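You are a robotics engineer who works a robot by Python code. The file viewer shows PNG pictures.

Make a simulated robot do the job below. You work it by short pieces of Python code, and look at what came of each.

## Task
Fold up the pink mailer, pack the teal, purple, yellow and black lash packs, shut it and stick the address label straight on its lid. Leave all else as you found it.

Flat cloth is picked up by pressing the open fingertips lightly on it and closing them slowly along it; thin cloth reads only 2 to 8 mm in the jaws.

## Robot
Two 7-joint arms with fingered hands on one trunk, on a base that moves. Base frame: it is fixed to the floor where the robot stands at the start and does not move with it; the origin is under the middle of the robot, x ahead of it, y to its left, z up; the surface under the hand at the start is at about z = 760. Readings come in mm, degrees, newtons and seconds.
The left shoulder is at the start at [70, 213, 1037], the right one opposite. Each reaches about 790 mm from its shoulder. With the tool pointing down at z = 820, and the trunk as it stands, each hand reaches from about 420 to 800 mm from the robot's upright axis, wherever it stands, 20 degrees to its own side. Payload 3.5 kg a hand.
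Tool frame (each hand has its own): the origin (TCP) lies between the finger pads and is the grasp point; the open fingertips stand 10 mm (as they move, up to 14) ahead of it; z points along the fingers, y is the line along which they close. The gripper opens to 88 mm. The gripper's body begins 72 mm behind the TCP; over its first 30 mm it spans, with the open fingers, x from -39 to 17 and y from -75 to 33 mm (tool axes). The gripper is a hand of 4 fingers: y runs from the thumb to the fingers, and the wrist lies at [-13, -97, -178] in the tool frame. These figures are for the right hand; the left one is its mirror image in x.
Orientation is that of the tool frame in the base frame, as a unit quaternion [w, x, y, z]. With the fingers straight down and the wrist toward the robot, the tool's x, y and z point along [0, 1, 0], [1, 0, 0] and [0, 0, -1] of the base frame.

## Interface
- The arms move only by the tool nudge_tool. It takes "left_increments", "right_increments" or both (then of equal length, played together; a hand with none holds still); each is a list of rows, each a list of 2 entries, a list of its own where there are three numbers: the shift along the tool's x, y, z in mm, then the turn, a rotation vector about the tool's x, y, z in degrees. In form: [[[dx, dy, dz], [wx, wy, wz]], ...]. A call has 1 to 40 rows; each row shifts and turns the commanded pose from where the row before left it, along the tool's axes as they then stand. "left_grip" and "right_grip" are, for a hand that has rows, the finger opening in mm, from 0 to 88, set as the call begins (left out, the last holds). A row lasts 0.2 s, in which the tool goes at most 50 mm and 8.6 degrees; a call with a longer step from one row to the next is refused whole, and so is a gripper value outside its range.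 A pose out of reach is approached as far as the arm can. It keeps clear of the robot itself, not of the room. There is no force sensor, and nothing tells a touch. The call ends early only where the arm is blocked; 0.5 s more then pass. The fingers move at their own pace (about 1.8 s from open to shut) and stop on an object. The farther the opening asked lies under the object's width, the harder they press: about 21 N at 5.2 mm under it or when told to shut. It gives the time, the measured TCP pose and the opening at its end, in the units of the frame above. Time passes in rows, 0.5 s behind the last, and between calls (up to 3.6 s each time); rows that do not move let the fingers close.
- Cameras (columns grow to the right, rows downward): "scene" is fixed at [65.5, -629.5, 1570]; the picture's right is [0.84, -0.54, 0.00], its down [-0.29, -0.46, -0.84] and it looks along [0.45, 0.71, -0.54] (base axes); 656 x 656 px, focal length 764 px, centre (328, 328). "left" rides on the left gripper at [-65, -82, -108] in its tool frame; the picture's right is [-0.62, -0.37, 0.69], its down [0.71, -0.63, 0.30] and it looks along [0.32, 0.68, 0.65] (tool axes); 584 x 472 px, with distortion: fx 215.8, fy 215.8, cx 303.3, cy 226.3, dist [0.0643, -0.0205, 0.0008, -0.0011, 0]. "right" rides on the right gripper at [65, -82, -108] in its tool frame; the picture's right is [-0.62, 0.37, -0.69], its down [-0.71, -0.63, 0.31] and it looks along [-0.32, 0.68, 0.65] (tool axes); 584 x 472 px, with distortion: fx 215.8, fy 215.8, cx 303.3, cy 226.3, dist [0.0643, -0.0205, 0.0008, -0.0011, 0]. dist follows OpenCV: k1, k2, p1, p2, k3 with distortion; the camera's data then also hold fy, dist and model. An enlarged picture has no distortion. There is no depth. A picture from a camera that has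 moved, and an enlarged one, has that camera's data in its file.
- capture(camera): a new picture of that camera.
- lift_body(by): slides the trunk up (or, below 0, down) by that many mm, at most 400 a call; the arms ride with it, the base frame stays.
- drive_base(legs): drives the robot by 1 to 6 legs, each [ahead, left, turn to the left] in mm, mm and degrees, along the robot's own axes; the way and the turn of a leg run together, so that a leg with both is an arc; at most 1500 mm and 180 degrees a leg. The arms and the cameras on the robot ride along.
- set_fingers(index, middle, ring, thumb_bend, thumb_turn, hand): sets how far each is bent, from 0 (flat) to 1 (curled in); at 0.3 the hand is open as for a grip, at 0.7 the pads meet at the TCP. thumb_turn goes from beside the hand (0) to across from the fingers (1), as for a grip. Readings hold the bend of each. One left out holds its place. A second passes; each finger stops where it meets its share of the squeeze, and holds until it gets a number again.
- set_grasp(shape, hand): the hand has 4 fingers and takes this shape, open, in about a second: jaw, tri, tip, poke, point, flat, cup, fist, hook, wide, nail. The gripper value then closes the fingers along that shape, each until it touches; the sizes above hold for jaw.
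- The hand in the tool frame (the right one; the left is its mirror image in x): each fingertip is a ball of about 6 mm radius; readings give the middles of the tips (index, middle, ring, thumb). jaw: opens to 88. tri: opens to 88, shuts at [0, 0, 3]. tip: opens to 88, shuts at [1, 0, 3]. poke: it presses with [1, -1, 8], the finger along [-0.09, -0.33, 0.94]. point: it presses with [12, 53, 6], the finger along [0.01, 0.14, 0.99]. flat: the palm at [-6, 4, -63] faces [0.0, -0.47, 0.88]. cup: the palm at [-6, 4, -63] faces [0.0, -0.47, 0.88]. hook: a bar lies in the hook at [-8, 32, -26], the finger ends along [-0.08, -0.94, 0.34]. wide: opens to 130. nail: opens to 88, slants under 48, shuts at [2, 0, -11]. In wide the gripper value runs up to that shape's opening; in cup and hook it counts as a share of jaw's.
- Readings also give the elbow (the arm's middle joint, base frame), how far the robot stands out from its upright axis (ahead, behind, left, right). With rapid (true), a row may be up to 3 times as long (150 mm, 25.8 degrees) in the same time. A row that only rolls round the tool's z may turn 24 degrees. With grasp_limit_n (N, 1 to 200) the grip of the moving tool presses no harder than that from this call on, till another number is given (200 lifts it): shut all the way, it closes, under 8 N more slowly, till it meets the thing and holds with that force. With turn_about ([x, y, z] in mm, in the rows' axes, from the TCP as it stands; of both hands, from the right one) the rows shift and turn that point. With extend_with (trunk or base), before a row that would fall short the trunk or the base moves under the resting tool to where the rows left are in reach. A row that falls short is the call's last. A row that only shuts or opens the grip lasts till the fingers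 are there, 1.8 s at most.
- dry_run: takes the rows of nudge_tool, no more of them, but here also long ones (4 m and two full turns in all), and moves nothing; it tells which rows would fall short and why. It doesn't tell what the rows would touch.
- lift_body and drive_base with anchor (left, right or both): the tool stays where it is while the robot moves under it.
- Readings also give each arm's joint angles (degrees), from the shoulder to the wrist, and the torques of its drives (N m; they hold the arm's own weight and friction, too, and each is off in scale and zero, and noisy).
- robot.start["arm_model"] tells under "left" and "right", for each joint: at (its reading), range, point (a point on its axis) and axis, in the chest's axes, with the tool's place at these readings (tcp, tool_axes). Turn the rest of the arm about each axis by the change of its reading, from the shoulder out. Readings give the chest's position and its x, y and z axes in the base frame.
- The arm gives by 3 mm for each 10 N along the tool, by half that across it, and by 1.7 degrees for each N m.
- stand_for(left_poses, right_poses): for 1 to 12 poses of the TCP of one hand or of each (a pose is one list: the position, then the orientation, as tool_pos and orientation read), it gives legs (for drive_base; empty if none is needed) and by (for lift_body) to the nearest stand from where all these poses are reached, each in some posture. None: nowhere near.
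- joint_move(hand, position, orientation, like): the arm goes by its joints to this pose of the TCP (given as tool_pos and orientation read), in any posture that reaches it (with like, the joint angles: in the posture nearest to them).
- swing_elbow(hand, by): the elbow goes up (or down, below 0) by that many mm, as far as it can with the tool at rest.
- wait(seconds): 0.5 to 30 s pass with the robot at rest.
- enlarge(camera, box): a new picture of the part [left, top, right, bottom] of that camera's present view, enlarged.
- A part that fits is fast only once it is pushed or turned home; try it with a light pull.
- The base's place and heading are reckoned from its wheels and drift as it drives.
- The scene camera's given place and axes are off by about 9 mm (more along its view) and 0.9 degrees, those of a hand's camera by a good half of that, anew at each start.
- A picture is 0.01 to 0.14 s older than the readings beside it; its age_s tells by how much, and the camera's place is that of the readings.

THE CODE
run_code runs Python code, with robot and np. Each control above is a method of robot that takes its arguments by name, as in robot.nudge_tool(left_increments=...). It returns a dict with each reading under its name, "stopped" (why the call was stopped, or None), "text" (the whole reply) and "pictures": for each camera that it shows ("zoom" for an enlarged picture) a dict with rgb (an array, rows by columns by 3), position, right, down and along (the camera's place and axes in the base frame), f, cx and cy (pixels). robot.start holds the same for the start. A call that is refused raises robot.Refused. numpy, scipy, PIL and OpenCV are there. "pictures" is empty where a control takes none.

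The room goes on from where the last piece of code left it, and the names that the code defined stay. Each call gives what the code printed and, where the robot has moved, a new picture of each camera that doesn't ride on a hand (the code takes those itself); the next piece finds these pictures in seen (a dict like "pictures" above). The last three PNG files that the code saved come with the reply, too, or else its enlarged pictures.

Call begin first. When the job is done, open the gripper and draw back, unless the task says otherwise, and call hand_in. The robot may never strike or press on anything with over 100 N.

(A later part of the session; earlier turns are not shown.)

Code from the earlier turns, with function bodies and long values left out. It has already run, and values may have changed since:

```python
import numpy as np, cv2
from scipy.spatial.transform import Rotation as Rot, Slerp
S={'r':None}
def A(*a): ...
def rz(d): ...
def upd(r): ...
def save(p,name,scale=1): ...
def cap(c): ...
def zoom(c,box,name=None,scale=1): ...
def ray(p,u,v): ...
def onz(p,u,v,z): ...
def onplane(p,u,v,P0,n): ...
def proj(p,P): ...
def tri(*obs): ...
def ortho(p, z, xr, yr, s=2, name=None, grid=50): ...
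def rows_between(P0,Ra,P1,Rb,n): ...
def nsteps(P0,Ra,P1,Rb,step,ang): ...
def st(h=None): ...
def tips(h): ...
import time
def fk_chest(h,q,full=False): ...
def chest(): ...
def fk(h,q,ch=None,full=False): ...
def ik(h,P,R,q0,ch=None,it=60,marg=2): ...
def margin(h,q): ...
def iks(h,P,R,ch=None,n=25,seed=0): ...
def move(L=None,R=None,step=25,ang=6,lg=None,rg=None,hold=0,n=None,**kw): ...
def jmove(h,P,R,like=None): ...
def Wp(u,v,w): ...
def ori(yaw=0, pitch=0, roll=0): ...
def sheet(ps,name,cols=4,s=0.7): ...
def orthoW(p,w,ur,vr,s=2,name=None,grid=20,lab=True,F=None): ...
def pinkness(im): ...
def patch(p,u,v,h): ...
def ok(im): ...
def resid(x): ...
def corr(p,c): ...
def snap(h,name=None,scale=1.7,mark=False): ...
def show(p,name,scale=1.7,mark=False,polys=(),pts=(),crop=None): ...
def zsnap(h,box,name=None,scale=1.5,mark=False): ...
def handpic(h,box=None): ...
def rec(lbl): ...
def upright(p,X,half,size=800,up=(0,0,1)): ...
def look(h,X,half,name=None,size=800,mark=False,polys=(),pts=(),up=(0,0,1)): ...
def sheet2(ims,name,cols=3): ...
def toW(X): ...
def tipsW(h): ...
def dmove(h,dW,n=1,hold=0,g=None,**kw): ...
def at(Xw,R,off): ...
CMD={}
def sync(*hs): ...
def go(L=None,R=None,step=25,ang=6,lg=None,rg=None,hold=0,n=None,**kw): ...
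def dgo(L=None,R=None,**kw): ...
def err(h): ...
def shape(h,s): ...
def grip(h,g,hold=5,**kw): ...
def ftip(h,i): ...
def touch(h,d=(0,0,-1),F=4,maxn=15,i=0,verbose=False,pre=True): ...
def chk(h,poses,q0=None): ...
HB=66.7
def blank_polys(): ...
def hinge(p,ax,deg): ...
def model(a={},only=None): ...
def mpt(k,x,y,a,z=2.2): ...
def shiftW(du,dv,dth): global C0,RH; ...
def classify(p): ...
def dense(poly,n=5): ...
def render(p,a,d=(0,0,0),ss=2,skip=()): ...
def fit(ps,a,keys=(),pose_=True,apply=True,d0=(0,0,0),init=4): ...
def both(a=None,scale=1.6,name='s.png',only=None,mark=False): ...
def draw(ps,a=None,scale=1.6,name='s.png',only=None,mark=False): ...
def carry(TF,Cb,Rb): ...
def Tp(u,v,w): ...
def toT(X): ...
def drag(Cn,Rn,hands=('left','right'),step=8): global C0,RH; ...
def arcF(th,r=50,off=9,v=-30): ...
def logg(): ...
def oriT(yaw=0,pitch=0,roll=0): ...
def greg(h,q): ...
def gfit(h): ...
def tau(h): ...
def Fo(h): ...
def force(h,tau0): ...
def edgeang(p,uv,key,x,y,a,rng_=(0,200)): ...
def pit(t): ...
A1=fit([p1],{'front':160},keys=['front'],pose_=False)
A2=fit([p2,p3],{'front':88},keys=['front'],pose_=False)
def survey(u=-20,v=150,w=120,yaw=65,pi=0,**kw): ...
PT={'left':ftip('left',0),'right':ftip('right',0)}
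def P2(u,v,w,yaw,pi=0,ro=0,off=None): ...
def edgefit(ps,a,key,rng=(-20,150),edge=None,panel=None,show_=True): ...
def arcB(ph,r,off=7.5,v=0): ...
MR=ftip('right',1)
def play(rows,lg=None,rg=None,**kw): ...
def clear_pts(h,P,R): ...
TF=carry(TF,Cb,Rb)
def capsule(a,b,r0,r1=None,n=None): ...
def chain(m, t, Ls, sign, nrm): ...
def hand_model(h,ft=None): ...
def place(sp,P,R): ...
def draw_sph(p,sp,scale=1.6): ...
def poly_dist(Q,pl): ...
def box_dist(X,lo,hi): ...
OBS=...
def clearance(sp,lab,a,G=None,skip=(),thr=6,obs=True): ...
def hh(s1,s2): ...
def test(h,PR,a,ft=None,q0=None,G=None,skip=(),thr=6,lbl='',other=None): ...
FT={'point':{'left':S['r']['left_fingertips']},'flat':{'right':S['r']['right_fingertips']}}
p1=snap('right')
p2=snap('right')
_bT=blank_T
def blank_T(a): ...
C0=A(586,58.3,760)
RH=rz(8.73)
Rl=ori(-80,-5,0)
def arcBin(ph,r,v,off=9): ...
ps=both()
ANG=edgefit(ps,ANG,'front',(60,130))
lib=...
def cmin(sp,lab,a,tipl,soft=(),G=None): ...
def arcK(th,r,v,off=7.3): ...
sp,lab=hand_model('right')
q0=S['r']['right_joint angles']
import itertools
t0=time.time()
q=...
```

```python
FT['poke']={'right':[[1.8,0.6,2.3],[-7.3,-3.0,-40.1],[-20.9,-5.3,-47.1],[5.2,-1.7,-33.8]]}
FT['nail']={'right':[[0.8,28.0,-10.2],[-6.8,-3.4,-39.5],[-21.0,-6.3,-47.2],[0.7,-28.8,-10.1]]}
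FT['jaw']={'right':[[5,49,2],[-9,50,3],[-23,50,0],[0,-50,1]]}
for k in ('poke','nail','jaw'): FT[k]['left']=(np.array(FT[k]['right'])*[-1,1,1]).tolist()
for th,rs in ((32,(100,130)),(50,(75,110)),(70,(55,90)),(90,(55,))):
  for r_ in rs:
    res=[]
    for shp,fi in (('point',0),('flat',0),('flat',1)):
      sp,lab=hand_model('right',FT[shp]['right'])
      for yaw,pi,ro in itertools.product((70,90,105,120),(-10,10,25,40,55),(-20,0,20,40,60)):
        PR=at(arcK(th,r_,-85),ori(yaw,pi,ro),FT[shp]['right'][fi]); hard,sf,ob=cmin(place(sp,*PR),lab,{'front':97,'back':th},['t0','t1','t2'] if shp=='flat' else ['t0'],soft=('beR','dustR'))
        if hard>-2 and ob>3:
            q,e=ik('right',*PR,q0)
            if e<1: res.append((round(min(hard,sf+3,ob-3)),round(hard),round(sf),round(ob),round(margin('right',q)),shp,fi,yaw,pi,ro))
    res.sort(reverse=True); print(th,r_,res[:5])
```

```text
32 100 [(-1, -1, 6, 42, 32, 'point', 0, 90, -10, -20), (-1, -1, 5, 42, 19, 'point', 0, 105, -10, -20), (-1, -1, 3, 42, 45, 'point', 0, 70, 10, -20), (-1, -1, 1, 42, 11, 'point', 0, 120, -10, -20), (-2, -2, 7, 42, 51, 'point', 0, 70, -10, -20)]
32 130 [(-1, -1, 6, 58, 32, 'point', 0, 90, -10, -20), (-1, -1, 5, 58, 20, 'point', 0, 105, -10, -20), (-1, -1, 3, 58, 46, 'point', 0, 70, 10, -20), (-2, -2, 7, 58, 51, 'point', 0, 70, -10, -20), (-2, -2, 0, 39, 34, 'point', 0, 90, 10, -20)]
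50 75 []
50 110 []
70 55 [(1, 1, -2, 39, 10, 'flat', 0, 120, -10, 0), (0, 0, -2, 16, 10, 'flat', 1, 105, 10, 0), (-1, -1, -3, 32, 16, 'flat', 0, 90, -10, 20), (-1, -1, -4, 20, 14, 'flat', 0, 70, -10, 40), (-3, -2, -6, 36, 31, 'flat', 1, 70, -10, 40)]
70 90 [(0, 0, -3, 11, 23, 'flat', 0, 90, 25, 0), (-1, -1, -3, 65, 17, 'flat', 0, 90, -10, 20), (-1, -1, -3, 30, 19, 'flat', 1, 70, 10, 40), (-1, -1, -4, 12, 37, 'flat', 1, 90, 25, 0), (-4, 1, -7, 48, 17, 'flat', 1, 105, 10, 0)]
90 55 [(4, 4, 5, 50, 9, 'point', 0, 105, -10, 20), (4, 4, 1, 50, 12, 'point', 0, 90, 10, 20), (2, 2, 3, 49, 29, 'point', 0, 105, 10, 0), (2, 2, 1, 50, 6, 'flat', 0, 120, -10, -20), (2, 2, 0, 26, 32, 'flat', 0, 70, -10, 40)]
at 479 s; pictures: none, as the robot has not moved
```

```python
c,Cx=chest(); q0=[77,10,50,40,10,-40,-110]
for ph in (85,103):
  res=[]
  for shp,fi in (('point',0),('flat',0),('flat',1)):
    sp,lab=hand_model('left',FT[shp]['left'])
    for v_,yaw,pi,ro in itertools.product((50,85),(-70,-80,-90,-100),(-10,0,10,20,30,45),(0,-10,-20,-30,-45)):
        PR=at((112,v_,8.3),ori(yaw,pi,ro),FT[shp]['left'][fi]); W=place(sp,*PR)
        tl_=['t0','t1','t2'] if shp=='flat' else ['t0']
        m=~np.isin(lab,tl_); low=(W[m,2]-W[m,3]).min()-762.3
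        if low<1 or (W[~m,2]-W[~m,3]).min()<761.3: continue
        T=blank_T({'front':98,'tilt':ph}); Xw=toW(W[:,:3]); d=99
        for k,pl in blank_polys().items():
            if k in('base','front','feL','sideL','spineL','innerL'):
                M=T[k]; Q=(Xw-M[:3,3])@M[:3,:3]; dd=poly_dist(Q,pl)-W[:,3]
                if k in('base','sideL','innerL'): dd=np.where((Q[:,2]<0)&(poly_dist(Q*[1,1,0]+[0,0,1.2],pl)<W[:,3]),-20,dd)
                d=min(d,dd.min())
        if d>3:
            for du in (0,40,80):
                q,e=ik('left',*PR,q0,(c+RH@A(du,0,-40),Cx))
                if e<1 and margin('left',q)>12: res.append((round(d),round(low),du,round(margin('left',q)),shp,fi,v_,yaw,pi,ro)); break
  res.sort(reverse=True); print(ph); [print('  ',r) for r in res[:14]]
```

```text
85
   (39, 12, 40, 15, 'point', 0, 85, -100, 0, -20)
   (39, 9, 80, 39, 'point', 0, 85, -100, 10, -20)
   (39, 9, 80, 38, 'point', 0, 85, -90, 0, -30)
   (39, 9, 80, 24, 'point', 0, 85, -100, 0, -30)
   (38, 11, 80, 26, 'point', 0, 85, -100, -10, -30)
   (36, 4, 80, 31, 'point', 0, 85, -80, -10, -45)
   (35, 9, 80, 35, 'point', 0, 50, -100, 10, -20)
   (31, 3, 80, 46, 'point', 0, 85, -100, 20, -10)
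   (29, 9, 80, 20, 'point', 0, 50, -100, 0, -30)
   (28, 13, 40, 26, 'point', 0, 85, -100, -10, -20)
   (28, 11, 40, 13, 'point', 0, 85, -90, -10, -30)
   (28, 4, 40, 18, 'point', 0, 85, -70, -10, -45)
   (26, 12, 40, 35, 'point', 0, 85, -100, 10, -10)
   (25, 13, 0, 25, 'point', 0, 85, -100, -10, -10)
103
   (25, 9, 80, 24, 'point', 0, 85, -100, 0, -30)
   (22, 4, 80, 31, 'point', 0, 85, -80, -10, -45)
   (15, 11, 80, 26, 'point', 0, 85, -100, -10, -30)
   (13, 9, 80, 39, 'point', 0, 85, -100, 10, -20)
   (12, 4, 80, 29, 'point', 0, 50, -80, -10, -45)
   (12, 3, 80, 46, 'point', 0, 85, -100, 20, -10)
   (11, 11, 80, 22, 'point', 0, 50, -100, -10, -30)
   (11, 9, 80, 35, 'point', 0, 50, -100, 10, -20)
   (9, 9, 80, 20, 'point', 0, 50, -100, 0, -30)
   (8, 11, 40, 13, 'point', 0, 85, -90, -10, -30)
   (7, 12, 40, 15, 'point', 0, 85, -100, 0, -20)
   (7, 4, 40, 18, 'point', 0, 85, -70, -10, -45)
   (6, 12, 80, 34, 'point', 0, 50, -100, 0, -20)
   (5, 9, 80, 38, 'point', 0, 85, -90, 0, -30)
at 479 s; pictures: none, as the robot has not moved
```

```python
for du,dz in ((75,0),(75,-40),(60,-40)):
    ch=(c+RH@A(du,0,dz),Cx); print(du,dz)
    for o in ((-95,0,-28),(-92,5,-25),(-100,5,-22)):
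        PR=at((111,80,8.3),ori(*o),PT['left']); q,e=ik('left',*PR,q0,ch); sp,lab=hand_model('left',FT['point']['left'])
        print('  L',o,round(e),np.round(q),clearance(place(sp,*PR),lab,{'front':98,'tilt':103},thr=20,skip=('t0','f0')))
    q=[30,45,60,110,-55,15,-145]
    for ph,o in ((20,(50,32,0)),(34,(50,32,0)),(60,(45,28,0)),(80,(40,25,0)),(103,(35,20,0))):
        PR=at(arcB(ph,110,7,50),ori(*o),MR); q,e=ik('right',*PR,q,ch); print('  R',ph,round(e),round(margin('right',q)),np.round(q))
```

```text
75 0
  L (-95, 0, -28) 0 [  67.    3.   37.   15.   11.  -83. -103.] {'f2/dustL': 10, 'cam/innerL': 11, 'f2/table': 12, 'f1/dustL': 13, 'f1/table': 15, 't2/dustL': 17, 'palm/feL': 18, 't2/table': 19, 'f1/back': 20, 'f1/beL': 20}
  L (-92, 5, -25) 0 [  71.   11.   44.   30.   13.  -72. -109.] {'cam/innerL': -4, 'f2/dustL': 9, 'f1/dustL': 11, 'f2/table': 11, 'f1/table': 13, 't2/dustL': 16, 't2/table': 16, 'f3/beL': 17, 't3/beL': 17, 'f1/beL': 17, 't1/table': 17, 't3/back': 18, 'f1/back': 18, 't1/dustL': 19, 't3/table': 19, 'f3/table': 19}
  L (-100, 5, -22) 0 [  67.    5.   39.   16.    8.  -82. -110.] {'cam/innerL': 10, 'f2/dustL': 11, 'f1/dustL': 13, 'f2/table': 13, 'f1/table': 15, 't2/dustL': 16, 'f3/beL': 17, 't3/beL': 17, 't1/dustL': 17, 't3/back': 18, 'f1/lid': 19, 'palm/feL': 19, 't1/table': 19, 't3/table': 19, 't2/table': 19, 'f3/table': 19, 'f2/lid': 20}
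  R 20 0 25 [  30.   39.   58.  105.  -52.   10. -147.]
  R 34 0 24 [  34.   41.   58.  111.  -50.   13. -148.]
  R 60 0 22 [  38.   43.   62.  121.  -48.   27. -150.]
  R 80 0 21 [  41.   41.   65.  123.  -47.   38. -147.]
  R 103 0 22 [  47.   39.   70.  122.  -35.   50. -134.]
75 -40
  L (-95, 0, -28) 0 [  80.   11.   40.   39.   19.  -73. -108.] {'f2/dustL': 10, 'cam/innerL': 11, 'f2/table': 12, 'f1/dustL': 13, 'f1/table': 15, 't2/dustL': 17, 'palm/feL': 18, 't2/table': 19, 'f1/back': 20, 'f1/beL': 20}
  L (-92, 5, -25) 0 [  80.   17.   45.   46.   17.  -67. -109.] {'cam/innerL': -4, 'f2/dustL': 9, 'f1/dustL': 11, 'f2/table': 11, 'f1/table': 13, 't2/dustL': 16, 't2/table': 16, 'f3/beL': 17, 't3/beL': 17, 'f1/beL': 17, 't1/table': 17, 't3/back': 18, 'f1/back': 18, 't1/dustL': 19, 't3/table': 19, 'f3/table': 19}
  L (-100, 5, -22) 0 [  79.   12.   41.   40.   15.  -72. -113.] {'cam/innerL': 10, 'f2/dustL': 11, 'f1/dustL': 13, 'f2/table': 13, 'f1/table': 15, 't2/dustL': 16, 'f3/beL': 17, 't3/beL': 17, 't1/dustL': 17, 't3/back': 18, 'f1/lid': 19, 'palm/feL': 19, 't1/table': 19, 't3/table': 19, 't2/table': 19, 'f3/table': 19, 'f2/lid': 20}
  R 20 0 20 [  33.   43.   58.  115.  -51.   14. -152.]
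  R 34 0 20 [  36.   45.   58.  120.  -49.   17. -152.]
  R 60 0 14 [  41.   45.   62.  130.  -49.   32. -153.]
  R 80 0 13 [  44.   43.   66.  131.  -47.   44. -150.]
  R 103 0 15 [  52.   40.   71.  129.  -32.   56. -132.]
60 -40
  L (-95, 0, -28) 0 [  75.    6.   38.   25.   17.  -81. -106.] {'f2/dustL': 10, 'cam/innerL': 11, 'f2/table': 12, 'f1/dustL': 13, 'f1/table': 15, 't2/dustL': 17, 'palm/feL': 18, 't2/table': 19, 'f1/back': 20, 'f1/beL': 20}
  L (-92, 5, -25) 0 [  77.   13.   44.   36.   16.  -72. -108.] {'cam/innerL': -4, 'f2/dustL': 9, 'f1/dustL': 11, 'f2/table': 11, 'f1/table': 13, 't2/dustL': 16, 't2/table': 16, 'f3/beL': 17, 't3/beL': 17, 'f1/beL': 17, 't1/table': 17, 't3/back': 18, 'f1/back': 18, 't1/dustL': 19, 't3/table': 19, 'f3/table': 19}
  L (-100, 5, -22) 0 [  75.    8.   39.   26.   13.  -80. -111.] {'cam/innerL': 10, 'f2/dustL': 11, 'f1/dustL': 13, 'f2/table': 13, 'f1/table': 15, 't2/dustL': 16, 'f3/beL': 17, 't3/beL': 17, 't1/dustL': 17, 't3/back': 18, 'f1/lid': 19, 'palm/feL': 19, 't1/table': 19, 't3/table': 19, 't2/table': 19, 'f3/table': 19, 'f2/lid': 20}
  R 20 0 23 [  35.   43.   59.  114.  -49.   14. -149.]
  R 34 0 23 [  38.   45.   59.  119.  -47.   17. -149.]
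  R 60 0 16 [  43.   45.   63.  128.  -45.   32. -149.]
  R 80 0 14 [  47.   43.   67.  130.  -42.   44. -144.]
  R 103 0 17 [  55.   41.   72.  127.  -24.   55. -124.]
at 479 s; pictures: none, as the robot has not moved
```

```python
survey(u=-10,v=185,w=190)
upd(robot.drive_base(legs=[[75,0,0]])); print(S['r']['robot x, y, heading'],S['r']['stopped'])
upd(robot.lift_body(by=-40)); sync(); st()
ps=both(); Cb,Rb=C0.copy(),RH.copy(); ANG=fit(ps,ANG); TF=carry(TF,Cb,Rb); draw(ps,ANG)
```

```text
[241.2, 1.5, 10.7] None
left P [623.9 246.8 908.4] y [0.6, -0.8, 0.0] z [0.0, -0.0, -1.0] g 80.3 point j [137, 23, -3, 123, -23, -6, -79] el [452, 375, 1347]
right P [ 699.5 -111.4  908. ] y [0.23, 0.97, -0.0] z [-0.0, -0.0, -1.0] g 80.4 point j [102, 67, 70, 118, 44, -9, -103] el [539, -422, 1184]
fit 25334 -> 25032 d [-0.4  0.  -0.2] {}
C0 [595.   55.4 760. ] heading 11.86
at 484 s; pictures: scene, s.png
```

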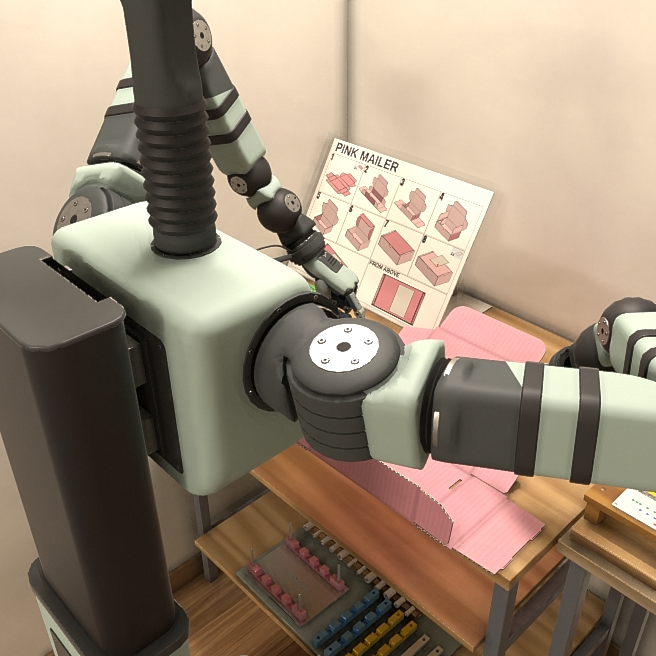

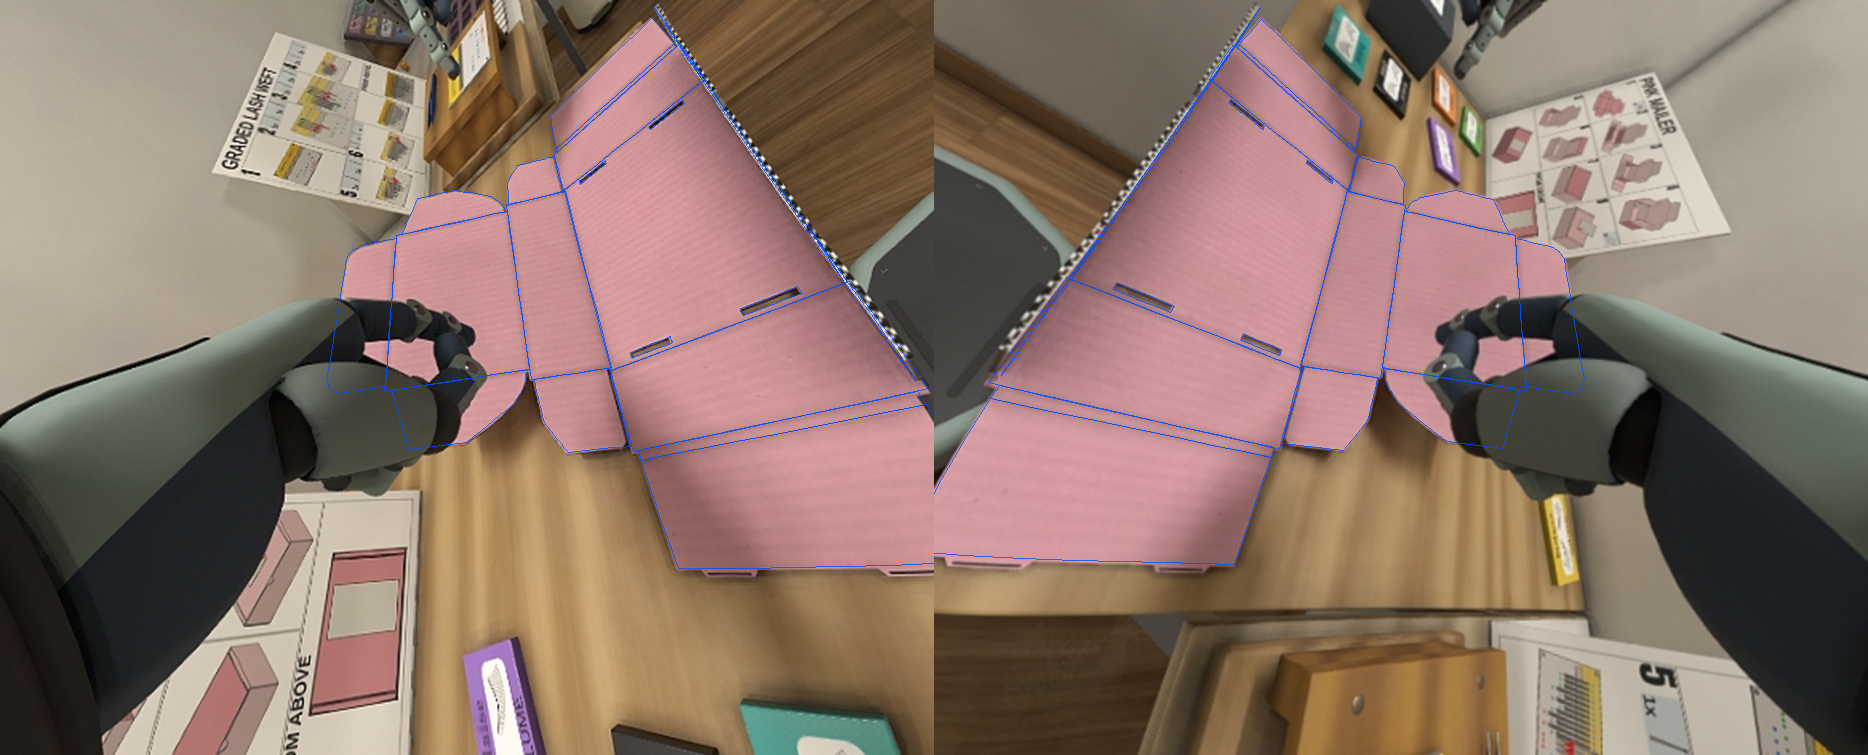

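```python
Rl=ori(-97,0,-26); PT['left']=ftip('left',0)
q=None
for X,a in (((104,80,100),ANG),((104,80,45),ANG),((106,80,33),ANG),((111,80,14),{'front':98,'tilt':27,'back':5})): q,_=test('left',at(X,Rl,PT['left']),a,q0=q,thr=10)
dgo(R=(0,-20,20))
go(L=[at((104,80,110),Rl,PT['left']),at((104,80,50),Rl,PT['left'])])
go(L=[at((106,80,33),Rl,PT['left']),at((111,80,16),Rl,PT['left'])],step=3,hold=4)
ps=both(); ANG=fit(ps,{'front':98,'tilt':33},keys=['tilt']); draw(ps,ANG); st(); print(tipsW('left')[0])
```

```text
l e0 m37 [100, 14, 19, 63, -29, -66, -68] {} 
 l e0 m36 [90, 13, 20, 53, -28, -67, -71] {'f2/dustL': -5, 't2/dustL': -1, 'f1/dustL': 5, 't1/dustL': 7, 'f2/lid': 8, 'palm/dustL': 9} 
 l e0 m35 [87, 12, 21, 50, -28, -68, -71] {'f2/dustL': -9, 'f1/dustL': -7, 't2/dustL': -7, 't1/dustL': -4, 'palm/dustL': -2, 't0/back': -1, 'f2/lid': 0, 'palm/lid': 3, 't0/lid': 4, 'f0/back': 5, 'f0/lid': 5, 'f1/lid': 6} 
 l e0 m34 [82, 11, 23, 42, -26, -71, -72] {'t0/back': 2, 't0/table': 8} 
fit 19487 -> 18970 d [ 1.4 -0.8  0.1] {'tilt': 32}
C0 [596.5  54.9 760. ] heading 11.93
left P [692.8 209.2 771.5] y [0.09, -1.0, 0.0] z [-0.44, -0.04, -0.9] g 80.3 point j [83, 12, 22, 44, -27, -69, -72] el [545, 322, 1107]
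right P [ 705.  -132.4  928.1] y [0.23, 0.97, -0.0] z [-0.0, -0.0, -1.0] g 80.4 point j [105, 70, 70, 118, 48, -13, -104] el [527, -436, 1191]
[109.9  80.8  16.3]
at 491 s; pictures: scene, s.png
```

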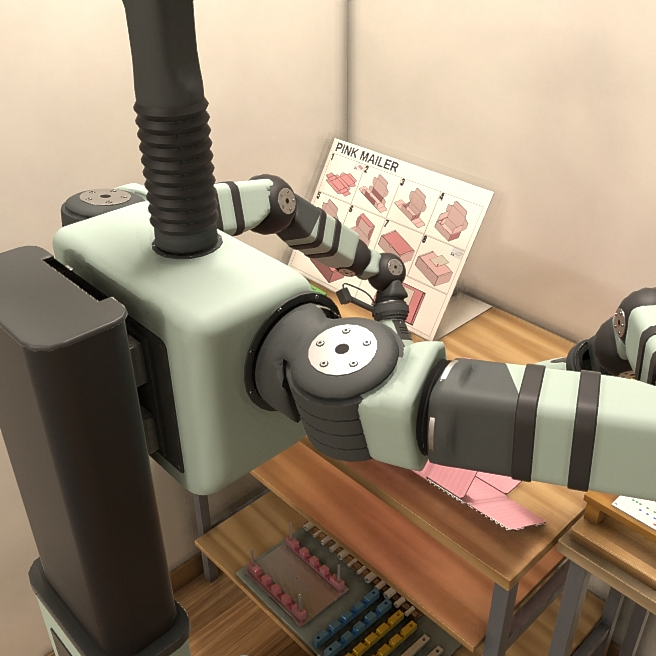

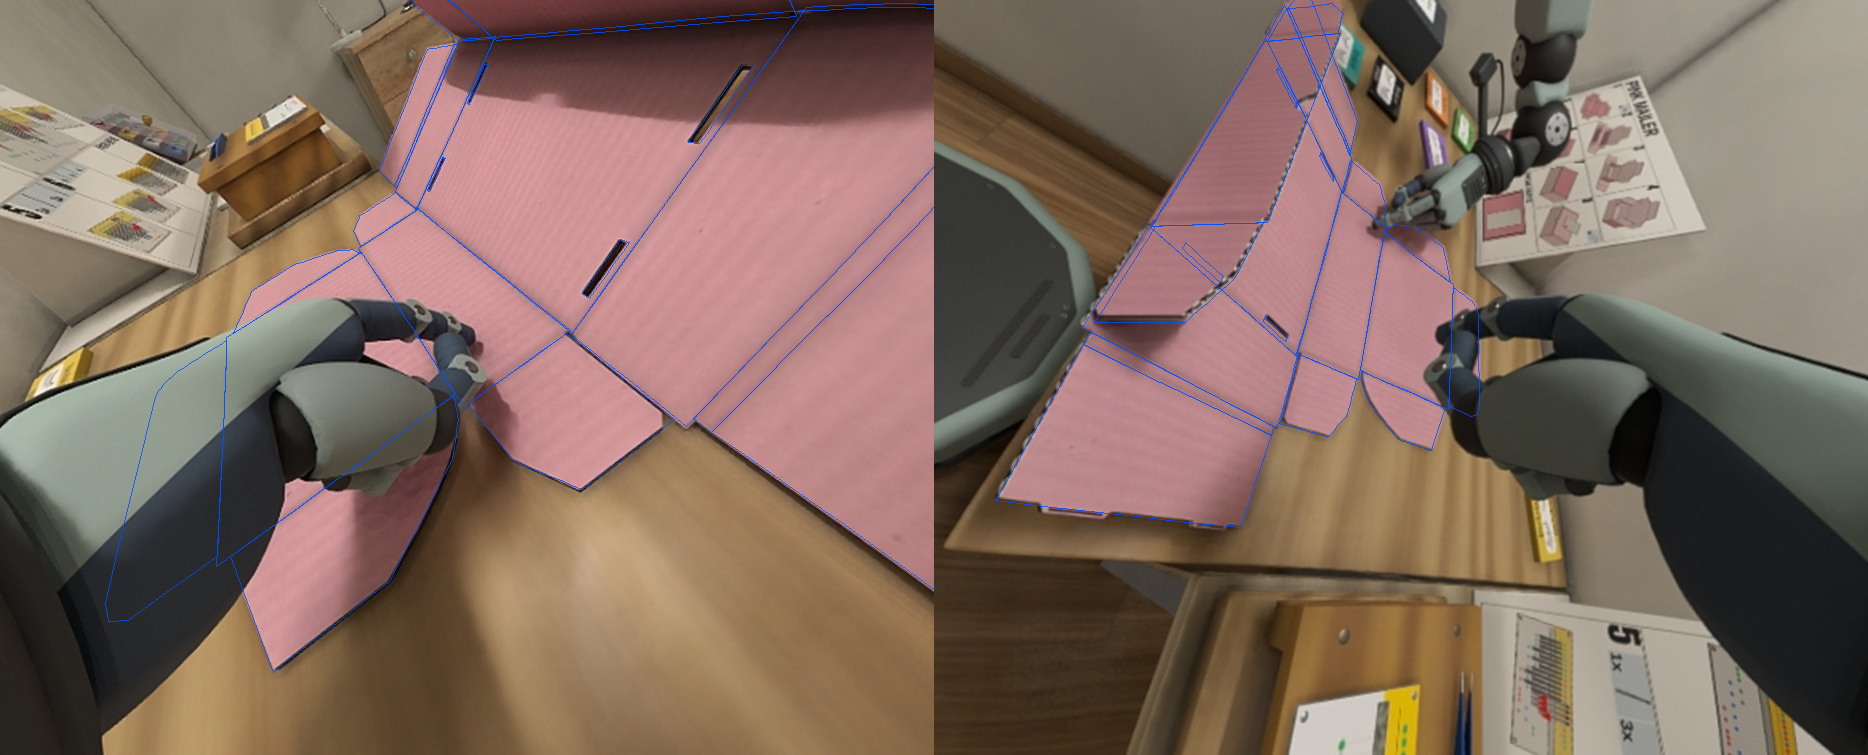

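```python
go(L=at((110,80,13),Rl,PT['left']))
tl=touch('left',F=14,i=0,maxn=20); print(S['r']['left_fingertips'][0])
shape('right','flat'); upd(robot.wait(seconds=0.8)); MR=ftip('right',1)
wps=[at((40,-170,190),ori(70,15,0),MR),at((-40,-190,165),ori(70,28,0),MR),at((-95,-190,125),ori(65,34,0),MR),at((-100,-100,70),ori(55,34,0),MR),at((-85,30,45),ori(50,32,0),MR),at(arcB(24,112,7,50),ori(50,32,0),MR)]
def testpath(h,wps,a,n=3,**kw):
    q=None; cur=CMD[h]
    for k,w in enumerate(wps):
        sl=Slerp([0,1],Rot.from_matrix([cur[1],w[1]]))
        for t in np.linspace(0,1,n+1)[1:]: q,_=test(h,(cur[0]+(w[0]-cur[0])*t,sl(t).as_matrix()),a,q0=q,lbl='%.1f'%(k+t),**kw)
        cur=w
testpath('right',wps,ANG,n=2,thr=12)
```

```text
touch left tip [110.8  79.2   8.6] F [  0.1   0.7 -16.2] err [ 1.5 -0.9  6. ]
[-12.6, 52.2, -1.0]
0.5 r e0 m23 [102, 81, 69, 121, 42, -18, -114] {} 
1.0 r e0 m23 [100, 91, 67, 121, 37, -26, -124] {} 
1.5 r e0 m21 [95, 99, 62, 123, 30, -31, -132] {} 
2.0 r e0 m23 [91, 104, 55, 121, 23, -38, -141] {} 
2.5 r e0 m23 [88, 106, 47, 121, 15, -39, -146] {} 
3.0 r e0 m22 [87, 107, 36, 120, 5, -41, -150] {} 
3.5 r e0 m21 [108, 97, -2, 123, -17, -29, -150] {} 
4.0 r e0 m12 [129, 114, -20, 123, -5, -20, -160] {} 
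4.5 r e0 m4 [138, 127, -29, 125, 0, -7, -168] {} 
5.0 r e0 m2 [165, 130, -67, 123, -22, 5, -170] {} 
5.5 r e0 m2 [168, 132, -66, 121, -19, 7, -168] {} 
6.0 r e0 m2 [168, 136, -60, 119, -13, 9, -167] {'t2/base': 12}
at 500 s; pictures: scene
```

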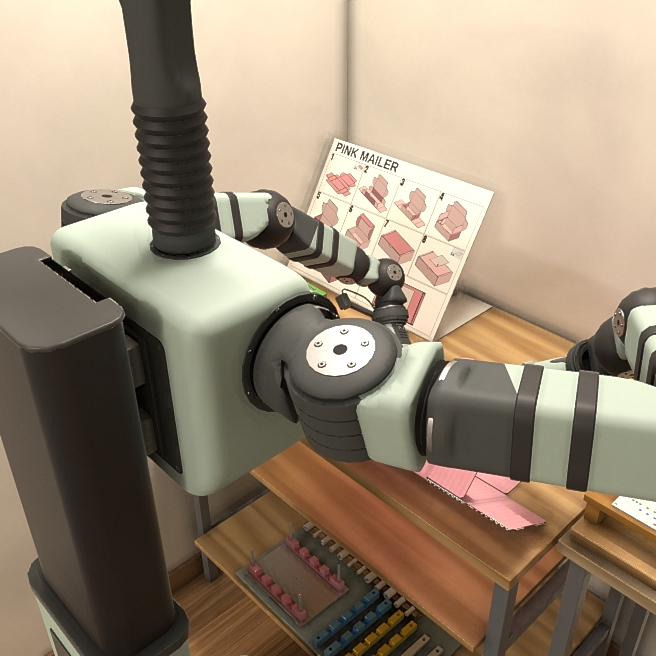

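```python
go(R=wps[:2]); st('right')
upd(robot.swing_elbow(hand='right',by=-100)); st('right')
go(R=wps[2:3]); st('right')
def dry(h,poses,step=25,ang=6):
    cur=CMD[h]; rows=[]
    for w in poses:
        rows+=rows_between(*cur,*w,nsteps(*cur,*w,50,8)); cur=w
    print(robot.dry_run(**{h+'_increments':rows[:40]})['text'].split('\n')[0])
dry('right',wps[3:]+[at(arcB(ph,110,7,50),ori(*o),MR) for ph,o in ((60,(45,28,0)),(80,(40,25,0)),(103,(35,20,0)))])
```

```text
right P [ 576.9 -204.9  866. ] y [0.13, 0.87, 0.47] z [0.07, 0.47, -0.88] g 0.0 flat j [93, 104, 52, 122, 23, -37, -141] el [360, -493, 1145]
right P [ 578.4 -205.7  867. ] y [0.13, 0.87, 0.47] z [0.07, 0.47, -0.88] g 0.0 flat j [136, 121, 34, 120, 58, -32, -149] el [325, -467, 1051]
right P [ 520.3 -209.4  821.4] y [0.19, 0.81, 0.56] z [0.13, 0.54, -0.83] g 0.0 flat j [124, 131, 32, 118, 53, -35, -163] el [261, -450, 1043]
every row is in reach
at 506 s; pictures: scene
```

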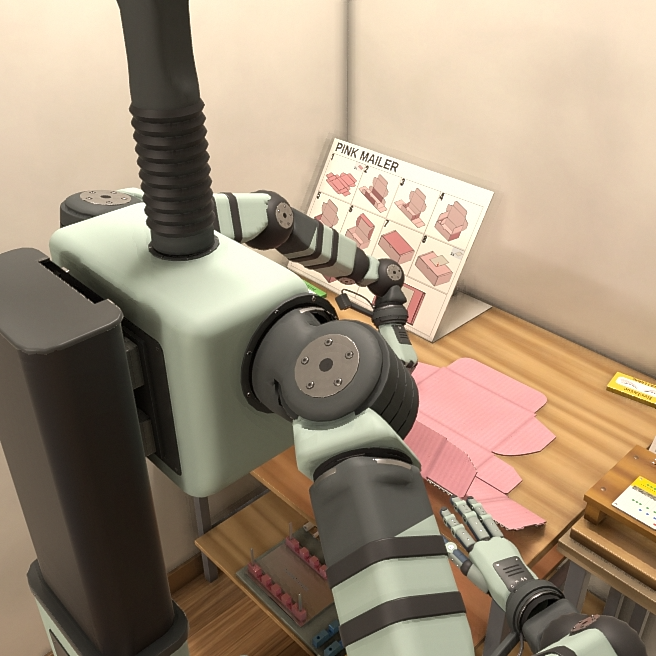

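```python
go(R=wps[3:]); st('right')
def oB(ph): return ori(np.interp(ph,[34,60,80,103],[50,45,40,35]),np.interp(ph,[34,60,80,103],[32,28,25,20]),0)
for a0,a1 in ((25,40),(40,55),(55,70)):
    go(R=[at(arcB(t,112,8,50),oB(t),MR) for t in np.arange(a0+3,a1+1,3)],step=8); upd(robot.wait(seconds=4)); print(a1,tipsW('right')[1],Fo('right'),Fo('left'),tipsW('left')[0])
ps=both({'front':98,'tilt':72})
```

```text
right P [510.2  41.3 738.9] y [0.4, 0.75, 0.53] z [0.24, 0.47, -0.85] g 0.0 flat j [163, 138, -52, 120, -7, 9, -168] el [334, -380, 936]
40 [-23.4  48.4  66.6] [-0.4 -1.2  2.7] [  0.3   2.3 -18. ] [109.7  79.6   9.1]
55 [-3.3 48.7 88.6] [ 1.  -0.8  1.7] [  0.5   2.1 -16.7] [110.3  78.7  10.3]
70 [ 20.7  48.2 106. ] [1.5 0.  0. ] [  0.1   2.1 -17.6] [110.   79.1   9.2]
at 526 s; pictures: scene, s.png
```

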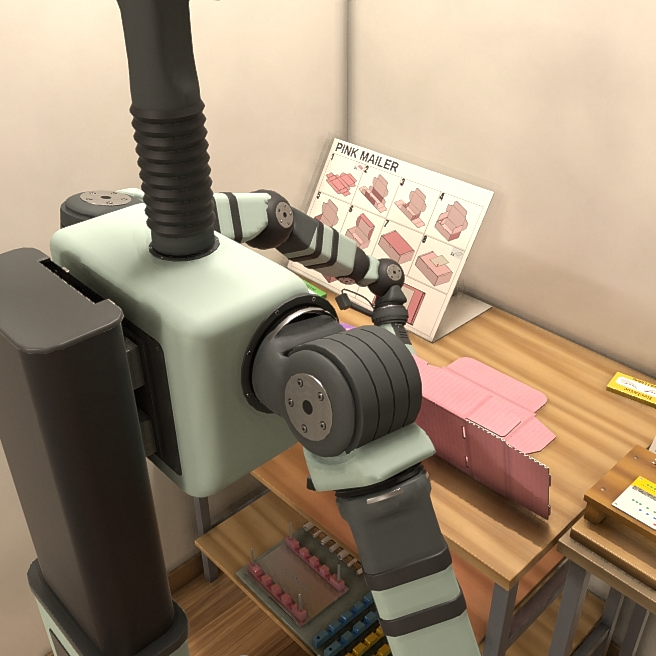

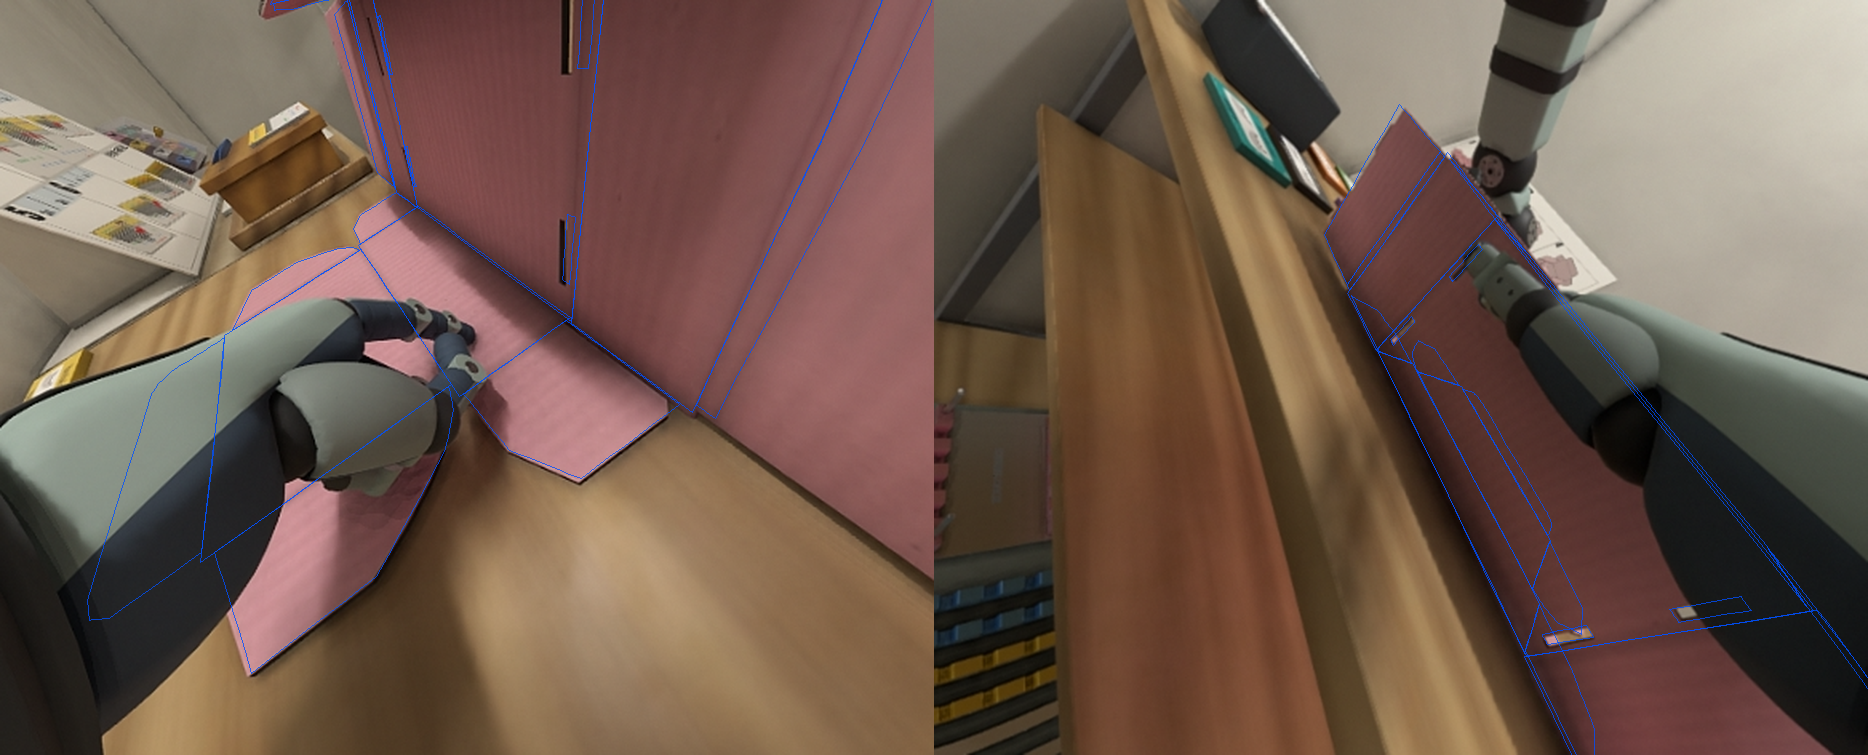

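```python
for a0,a1 in ((70,85),(85,94),(94,100)):
    go(R=[at(arcB(t,112,8,50),oB(t),MR) for t in np.arange(a0+3,a1+1,3)],step=8); upd(robot.wait(seconds=3)); print(a1,tipsW('right')[1],Fo('right'),Fo('left'),tipsW('left')[0])
upd(robot.wait(seconds=30))
p1=[snap('left'),snap('right')]; A1=fit(p1,{'front':98,'tilt':102},keys=['tilt'],apply=False)
go(R=[at(arcB(t,112,8,50),oB(t),MR) for t in np.arange(95,64,-5)],step=8,hold=3)
p2=[snap('left'),snap('right')]; A2=fit(p2,{'front':98,'tilt':88},keys=['tilt'],apply=False)
sheet2([show(p,None,1.3,polys=model(A1)) for p in p1]+[show(p,None,1.3,polys=model(A2)) for p in p2],'s.png',2)
```

```text
NOTE ['right hand out of reach, approached as far as the arm can: row 4 (row 4: joint 1, 2 at its end (1 is at the shoulder); short by 5.0 mm and 1.0 degrees)']
Traceback (most recent call last):
  File "code58", line 3, in <module>
    go(R=[at(arcB(t,112,8,50),oB(t),MR) for t in np.arange(a0+3,a1+1,3)],step=8); upd(robot.wait(seconds=3)); print(a1,tipsW('right')[1],Fo('right'),Fo('left'),tipsW('left')[0])
    ~~^^^^^^^^^^^^^^^^^^^^^^^^^^^^^^^^^^^^^^^^^^^^^^^^^^^^^^^^^^^^^^^^^^^^^^^^^^
RuntimeError: stopped: None
at 527 s; pictures: scene
```

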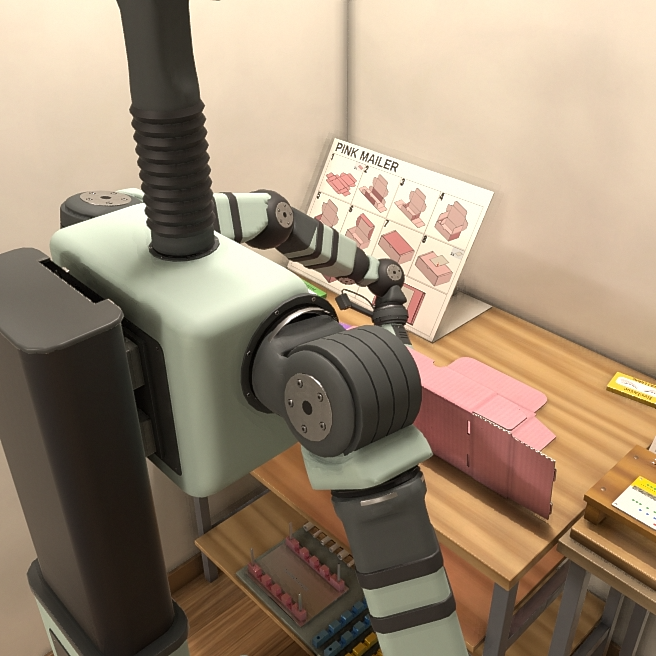

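```python
st('right'); print(tipsW('right')[1])
for v_,yaw in ((20,50),(10,58),(-10,58)):
    dry('right',[at(arcB(70,112,8,50),oB(70),MR),at(arcB(62,112,8,v_),ori(yaw,28,0),MR)]+[at(arcB(t,112,8,v_),ori(yaw,28,0),MR) for t in (80,95,106)])
    testpath('right',[at(arcB(t,112,8,v_),ori(yaw,28,0),MR) for t in (62,85,106)],{'front':98,'tilt':108},n=1,thr=0)
```

```text
right P [571.4  57.  818.3] y [0.55, 0.72, 0.43] z [0.26, 0.34, -0.9] g 0.0 flat j [170, 146, -46, 133, -4, 41, -165] el [354, -341, 909]
[ 37.3  47.7 111.2]
right hand would fall short: row 4, 5 (row 4: joint 1, 2 at its end (1 is at the shoulder); short by 8.0 mm and 0.0 degrees; another posture of the arm reaches the last pose; with extend_with the robot looks for a place from which the rows are in reach)
1.0 r e0 m3 [167, 134, -39, 131, 8, 22, -154] {} 
2.0 r e0 m2 [168, 145, -23, 128, 28, 25, -149] {} 
3.0 r e27 m2 [168, 145, -23, 125, 24, 20, -153] {'t2/base': -4} 
right hand would fall short: row 5, 6 (row 5: joint 1, 2 at its end (1 is at the shoulder); short by 24.0 mm and 0.0 degrees; another posture of the arm reaches the last pose; with extend_with the robot looks for a place from which the rows are in reach)
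1.0 r e0 m2 [168, 133, -29, 128, 24, 14, -148] {} 
2.0 r e10 m2 [168, 145, -15, 125, 41, 15, -148] {} 
3.0 r e36 m2 [168, 145, -15, 122, 35, 12, -152] {'t2/base': -6} 
right hand would fall short: row 5, 6 (row 5: joint 1, 2 at its end (1 is at the shoulder); short by 16.0 mm and 0.0 degrees; another posture of the arm reaches the last pose; with extend_with the robot looks for a place from which the rows are in reach)
1.0 r e0 m2 [168, 127, -30, 128, 21, 10, -146] {} 
2.0 r e5 m2 [168, 145, -10, 124, 46, 13, -147] {} 
3.0 r e31 m2 [168, 145, -11, 121, 39, 11, -151] {'t2/base': -6}
at 527 s; pictures: scene
```

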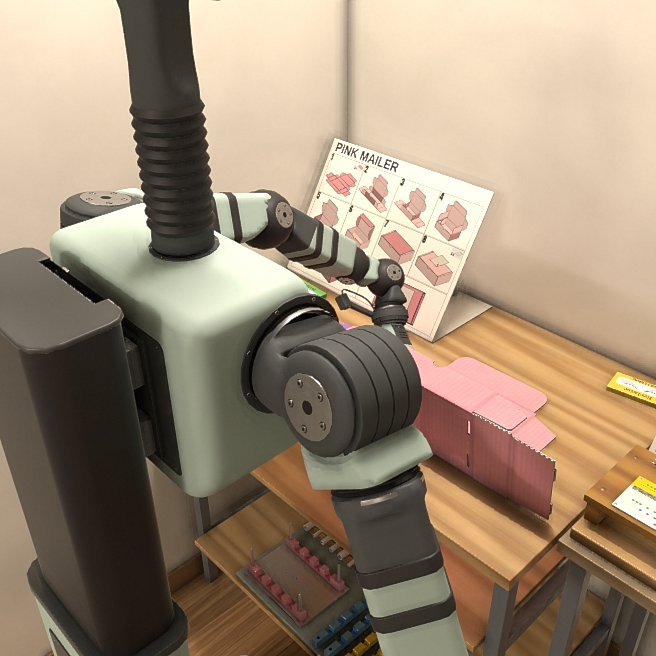

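```python
go(R=[at(arcB(t,112,8,50),oB(t),MR) for t in (70,60,50)],step=10)
go(R=[at((-70,20,80),ori(50,32,0),MR),wps[3],wps[2]]); st('right')
Aq={'front':98,'tilt':65}
def jsim(h,q1,a,n=12,thr=25):
    q0=np.array(S['r'][h+'_joint angles']); sp,lab=hand_model(h)
    for t in np.linspace(0,1,n):
        P,R=fk(h,q0+(np.array(q1)-q0)*t); print('%.1f'%t,toW(P),toW(fk(h,q0+(np.array(q1)-q0)*t,None,True)[2][3]),clearance(place(sp,P,R),lab,a,thr=thr))
tgt=at((-100,-90,100),ori(58,32,0),MR)
q1,e=ik('right',*tgt,[36,65,50,125,-50,0,-155]); print(q1,e); jsim('right',q1,Aq,8)
```

```text
right P [ 520.2 -209.5  824.9] y [0.2, 0.81, 0.56] z [0.12, 0.55, -0.83] g 0.0 flat j [137, 78, -42, 119, -38, -38, -137] el [451, -476, 1182]
[  48.3   82.3   45.9  131.4  -32.5  -13.  -152.4] 0.0031460079098253476
0.0 [-132.2 -243.4   63.8] [-253.4 -490.5  422.8] {}
0.1 [-132.1 -222.    57.3] [-247.1 -490.   410.3] {}
0.3 [-133.1 -201.7   52. ] [-244.  -489.4  397.3] {}
0.4 [-134.8 -183.4   48. ] [-244.  -488.8  384.7] {}
0.6 [-136.8 -167.9   45. ] [-246.9 -488.2  373.1] {}
0.7 [-138.9 -155.6   42.7] [-252.1 -487.7  363.2] {}
0.9 [-140.9 -146.7   40.8] [-259.1 -487.3  355.3] {}
1.0 [-143.  -141.4   39.1] [-267.1 -487.2  349.8] {}
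at 533 s; pictures: scene
```

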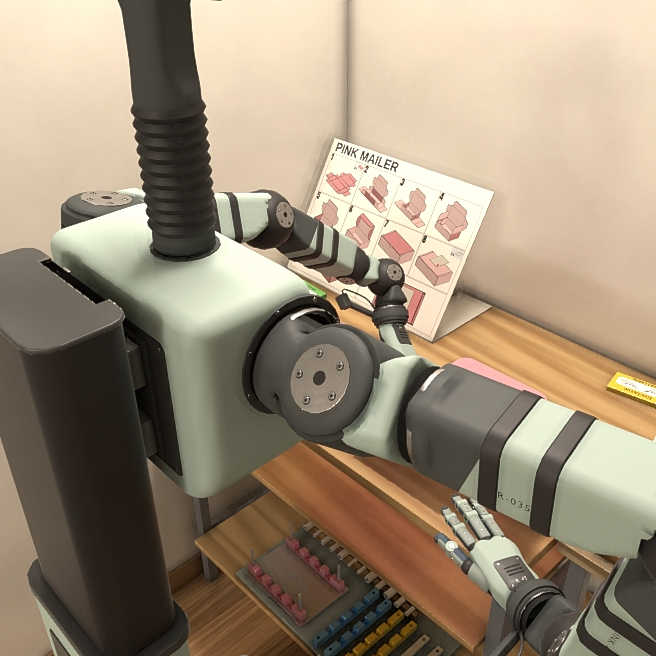

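```python
tgt=at((-85,-30,95),ori(52,32,0),MR)
q1,e=ik('right',*tgt,[30,55,65,125,-50,10,-155]); print(q1,e); jsim('right',q1,Aq,5)
jmove('right',*tgt,like=q1); sync('right'); st('right')
dry('right',[at(arcB(50,112,8,50),oB(50),MR)]+[at(arcB(t,112,8,50),oB(t),MR) for t in (70,85,103)])
```

```text
[  30.8   67.6   58.3  134.1  -43.8    3.2 -159.6] 0.2503505664041028
0.0 [-132.2 -243.4   63.8] [-253.4 -490.5  422.8] {}
0.2 [-123.9 -206.4   48.9] [-226.  -485.9  403.1] {}
0.5 [-124.1 -156.8   37.7] [-210.1 -479.1  367.2] {}
0.8 [-129.2 -108.2   33.8] [-214.2 -470.6  322.7] {}
1.0 [-133.2  -76.9   34.1] [-241.8 -461.2  281.1] {}
right P [482.  -45.8 793.2] y [0.38, 0.76, 0.53] z [0.23, 0.48, -0.85] g 0.0 flat j [35, 66, 52, 134, -47, 3, -160] el [465, -437, 1044]
every row is in reach
at 537 s; pictures: scene
```

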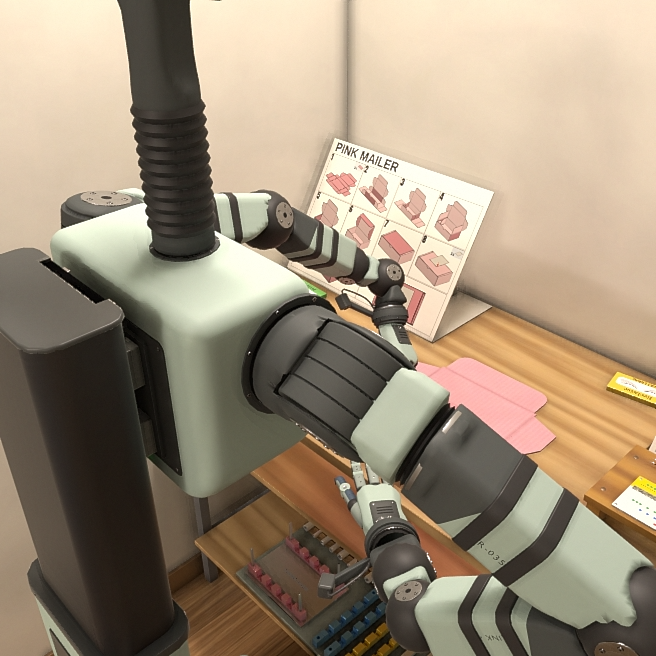

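```python
go(R=at(arcB(46,112,8,50),oB(50),MR),hold=1)
p0=[snap('left'),snap('right')]; A0=fit(p0,{'front':98,'tilt':60},keys=['tilt'],apply=False)
for a0,a1 in ((46,70),(70,85),(85,94),(94,100)):
    go(R=[at(arcB(t,112,8,50),oB(t),MR) for t in np.arange(a0+3,a1+1,3)],step=8); upd(robot.wait(seconds=3)); print(a1,tipsW('right')[1],Fo('right'),Fo('left'),tipsW('left')[0])
upd(robot.wait(seconds=30))
p1=[snap('left'),snap('right')]; A1=fit(p1,{'front':98,'tilt':102},keys=['tilt'],apply=False)
go(R=[at(arcB(t,112,8,50),oB(t),MR) for t in np.arange(95,64,-5)],step=8,hold=3)
p2=[snap('left'),snap('right')]; A2=fit(p2,{'front':98,'tilt':88},keys=['tilt'],apply=False)
sheet2([show(p,None,1.3,polys=model(A1)) for p in p1]+[show(p,None,1.3,polys=model(A2)) for p in p2],'s.png',2)
```

```text
fit 17567 -> 15576 d [ 0.9  0.8 -0.2] {'tilt': 54}
70 [ 19.2  49.  104.3] [1.  0.2 1.2] [  0.2   1.6 -17.6] [109.8  79.1   9.6]
85 [ 49.9  48.5 113.6] [ 0.6 -0.1  0.2] [  0.4   1.8 -17.4] [109.7  79.    9.6]
94 [ 65.7  47.7 114.4] [ 0.6 -0.  -0.5] [  0.7   2.3 -17.5] [110.2  79.8   9.1]
100 [ 77.9  47.1 114.2] [ 2.2  1.2 -0.5] [  0.9   2.4 -17.5] [110.5  78.5   9. ]
fit 12113 -> 11114 d [-0.2  1.7 -0.3] {'tilt': 103}
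fit 12117 -> 10346 d [ 0.5  1.2 -0.3] {'tilt': 81}
at 590 s; pictures: scene, s.png
```

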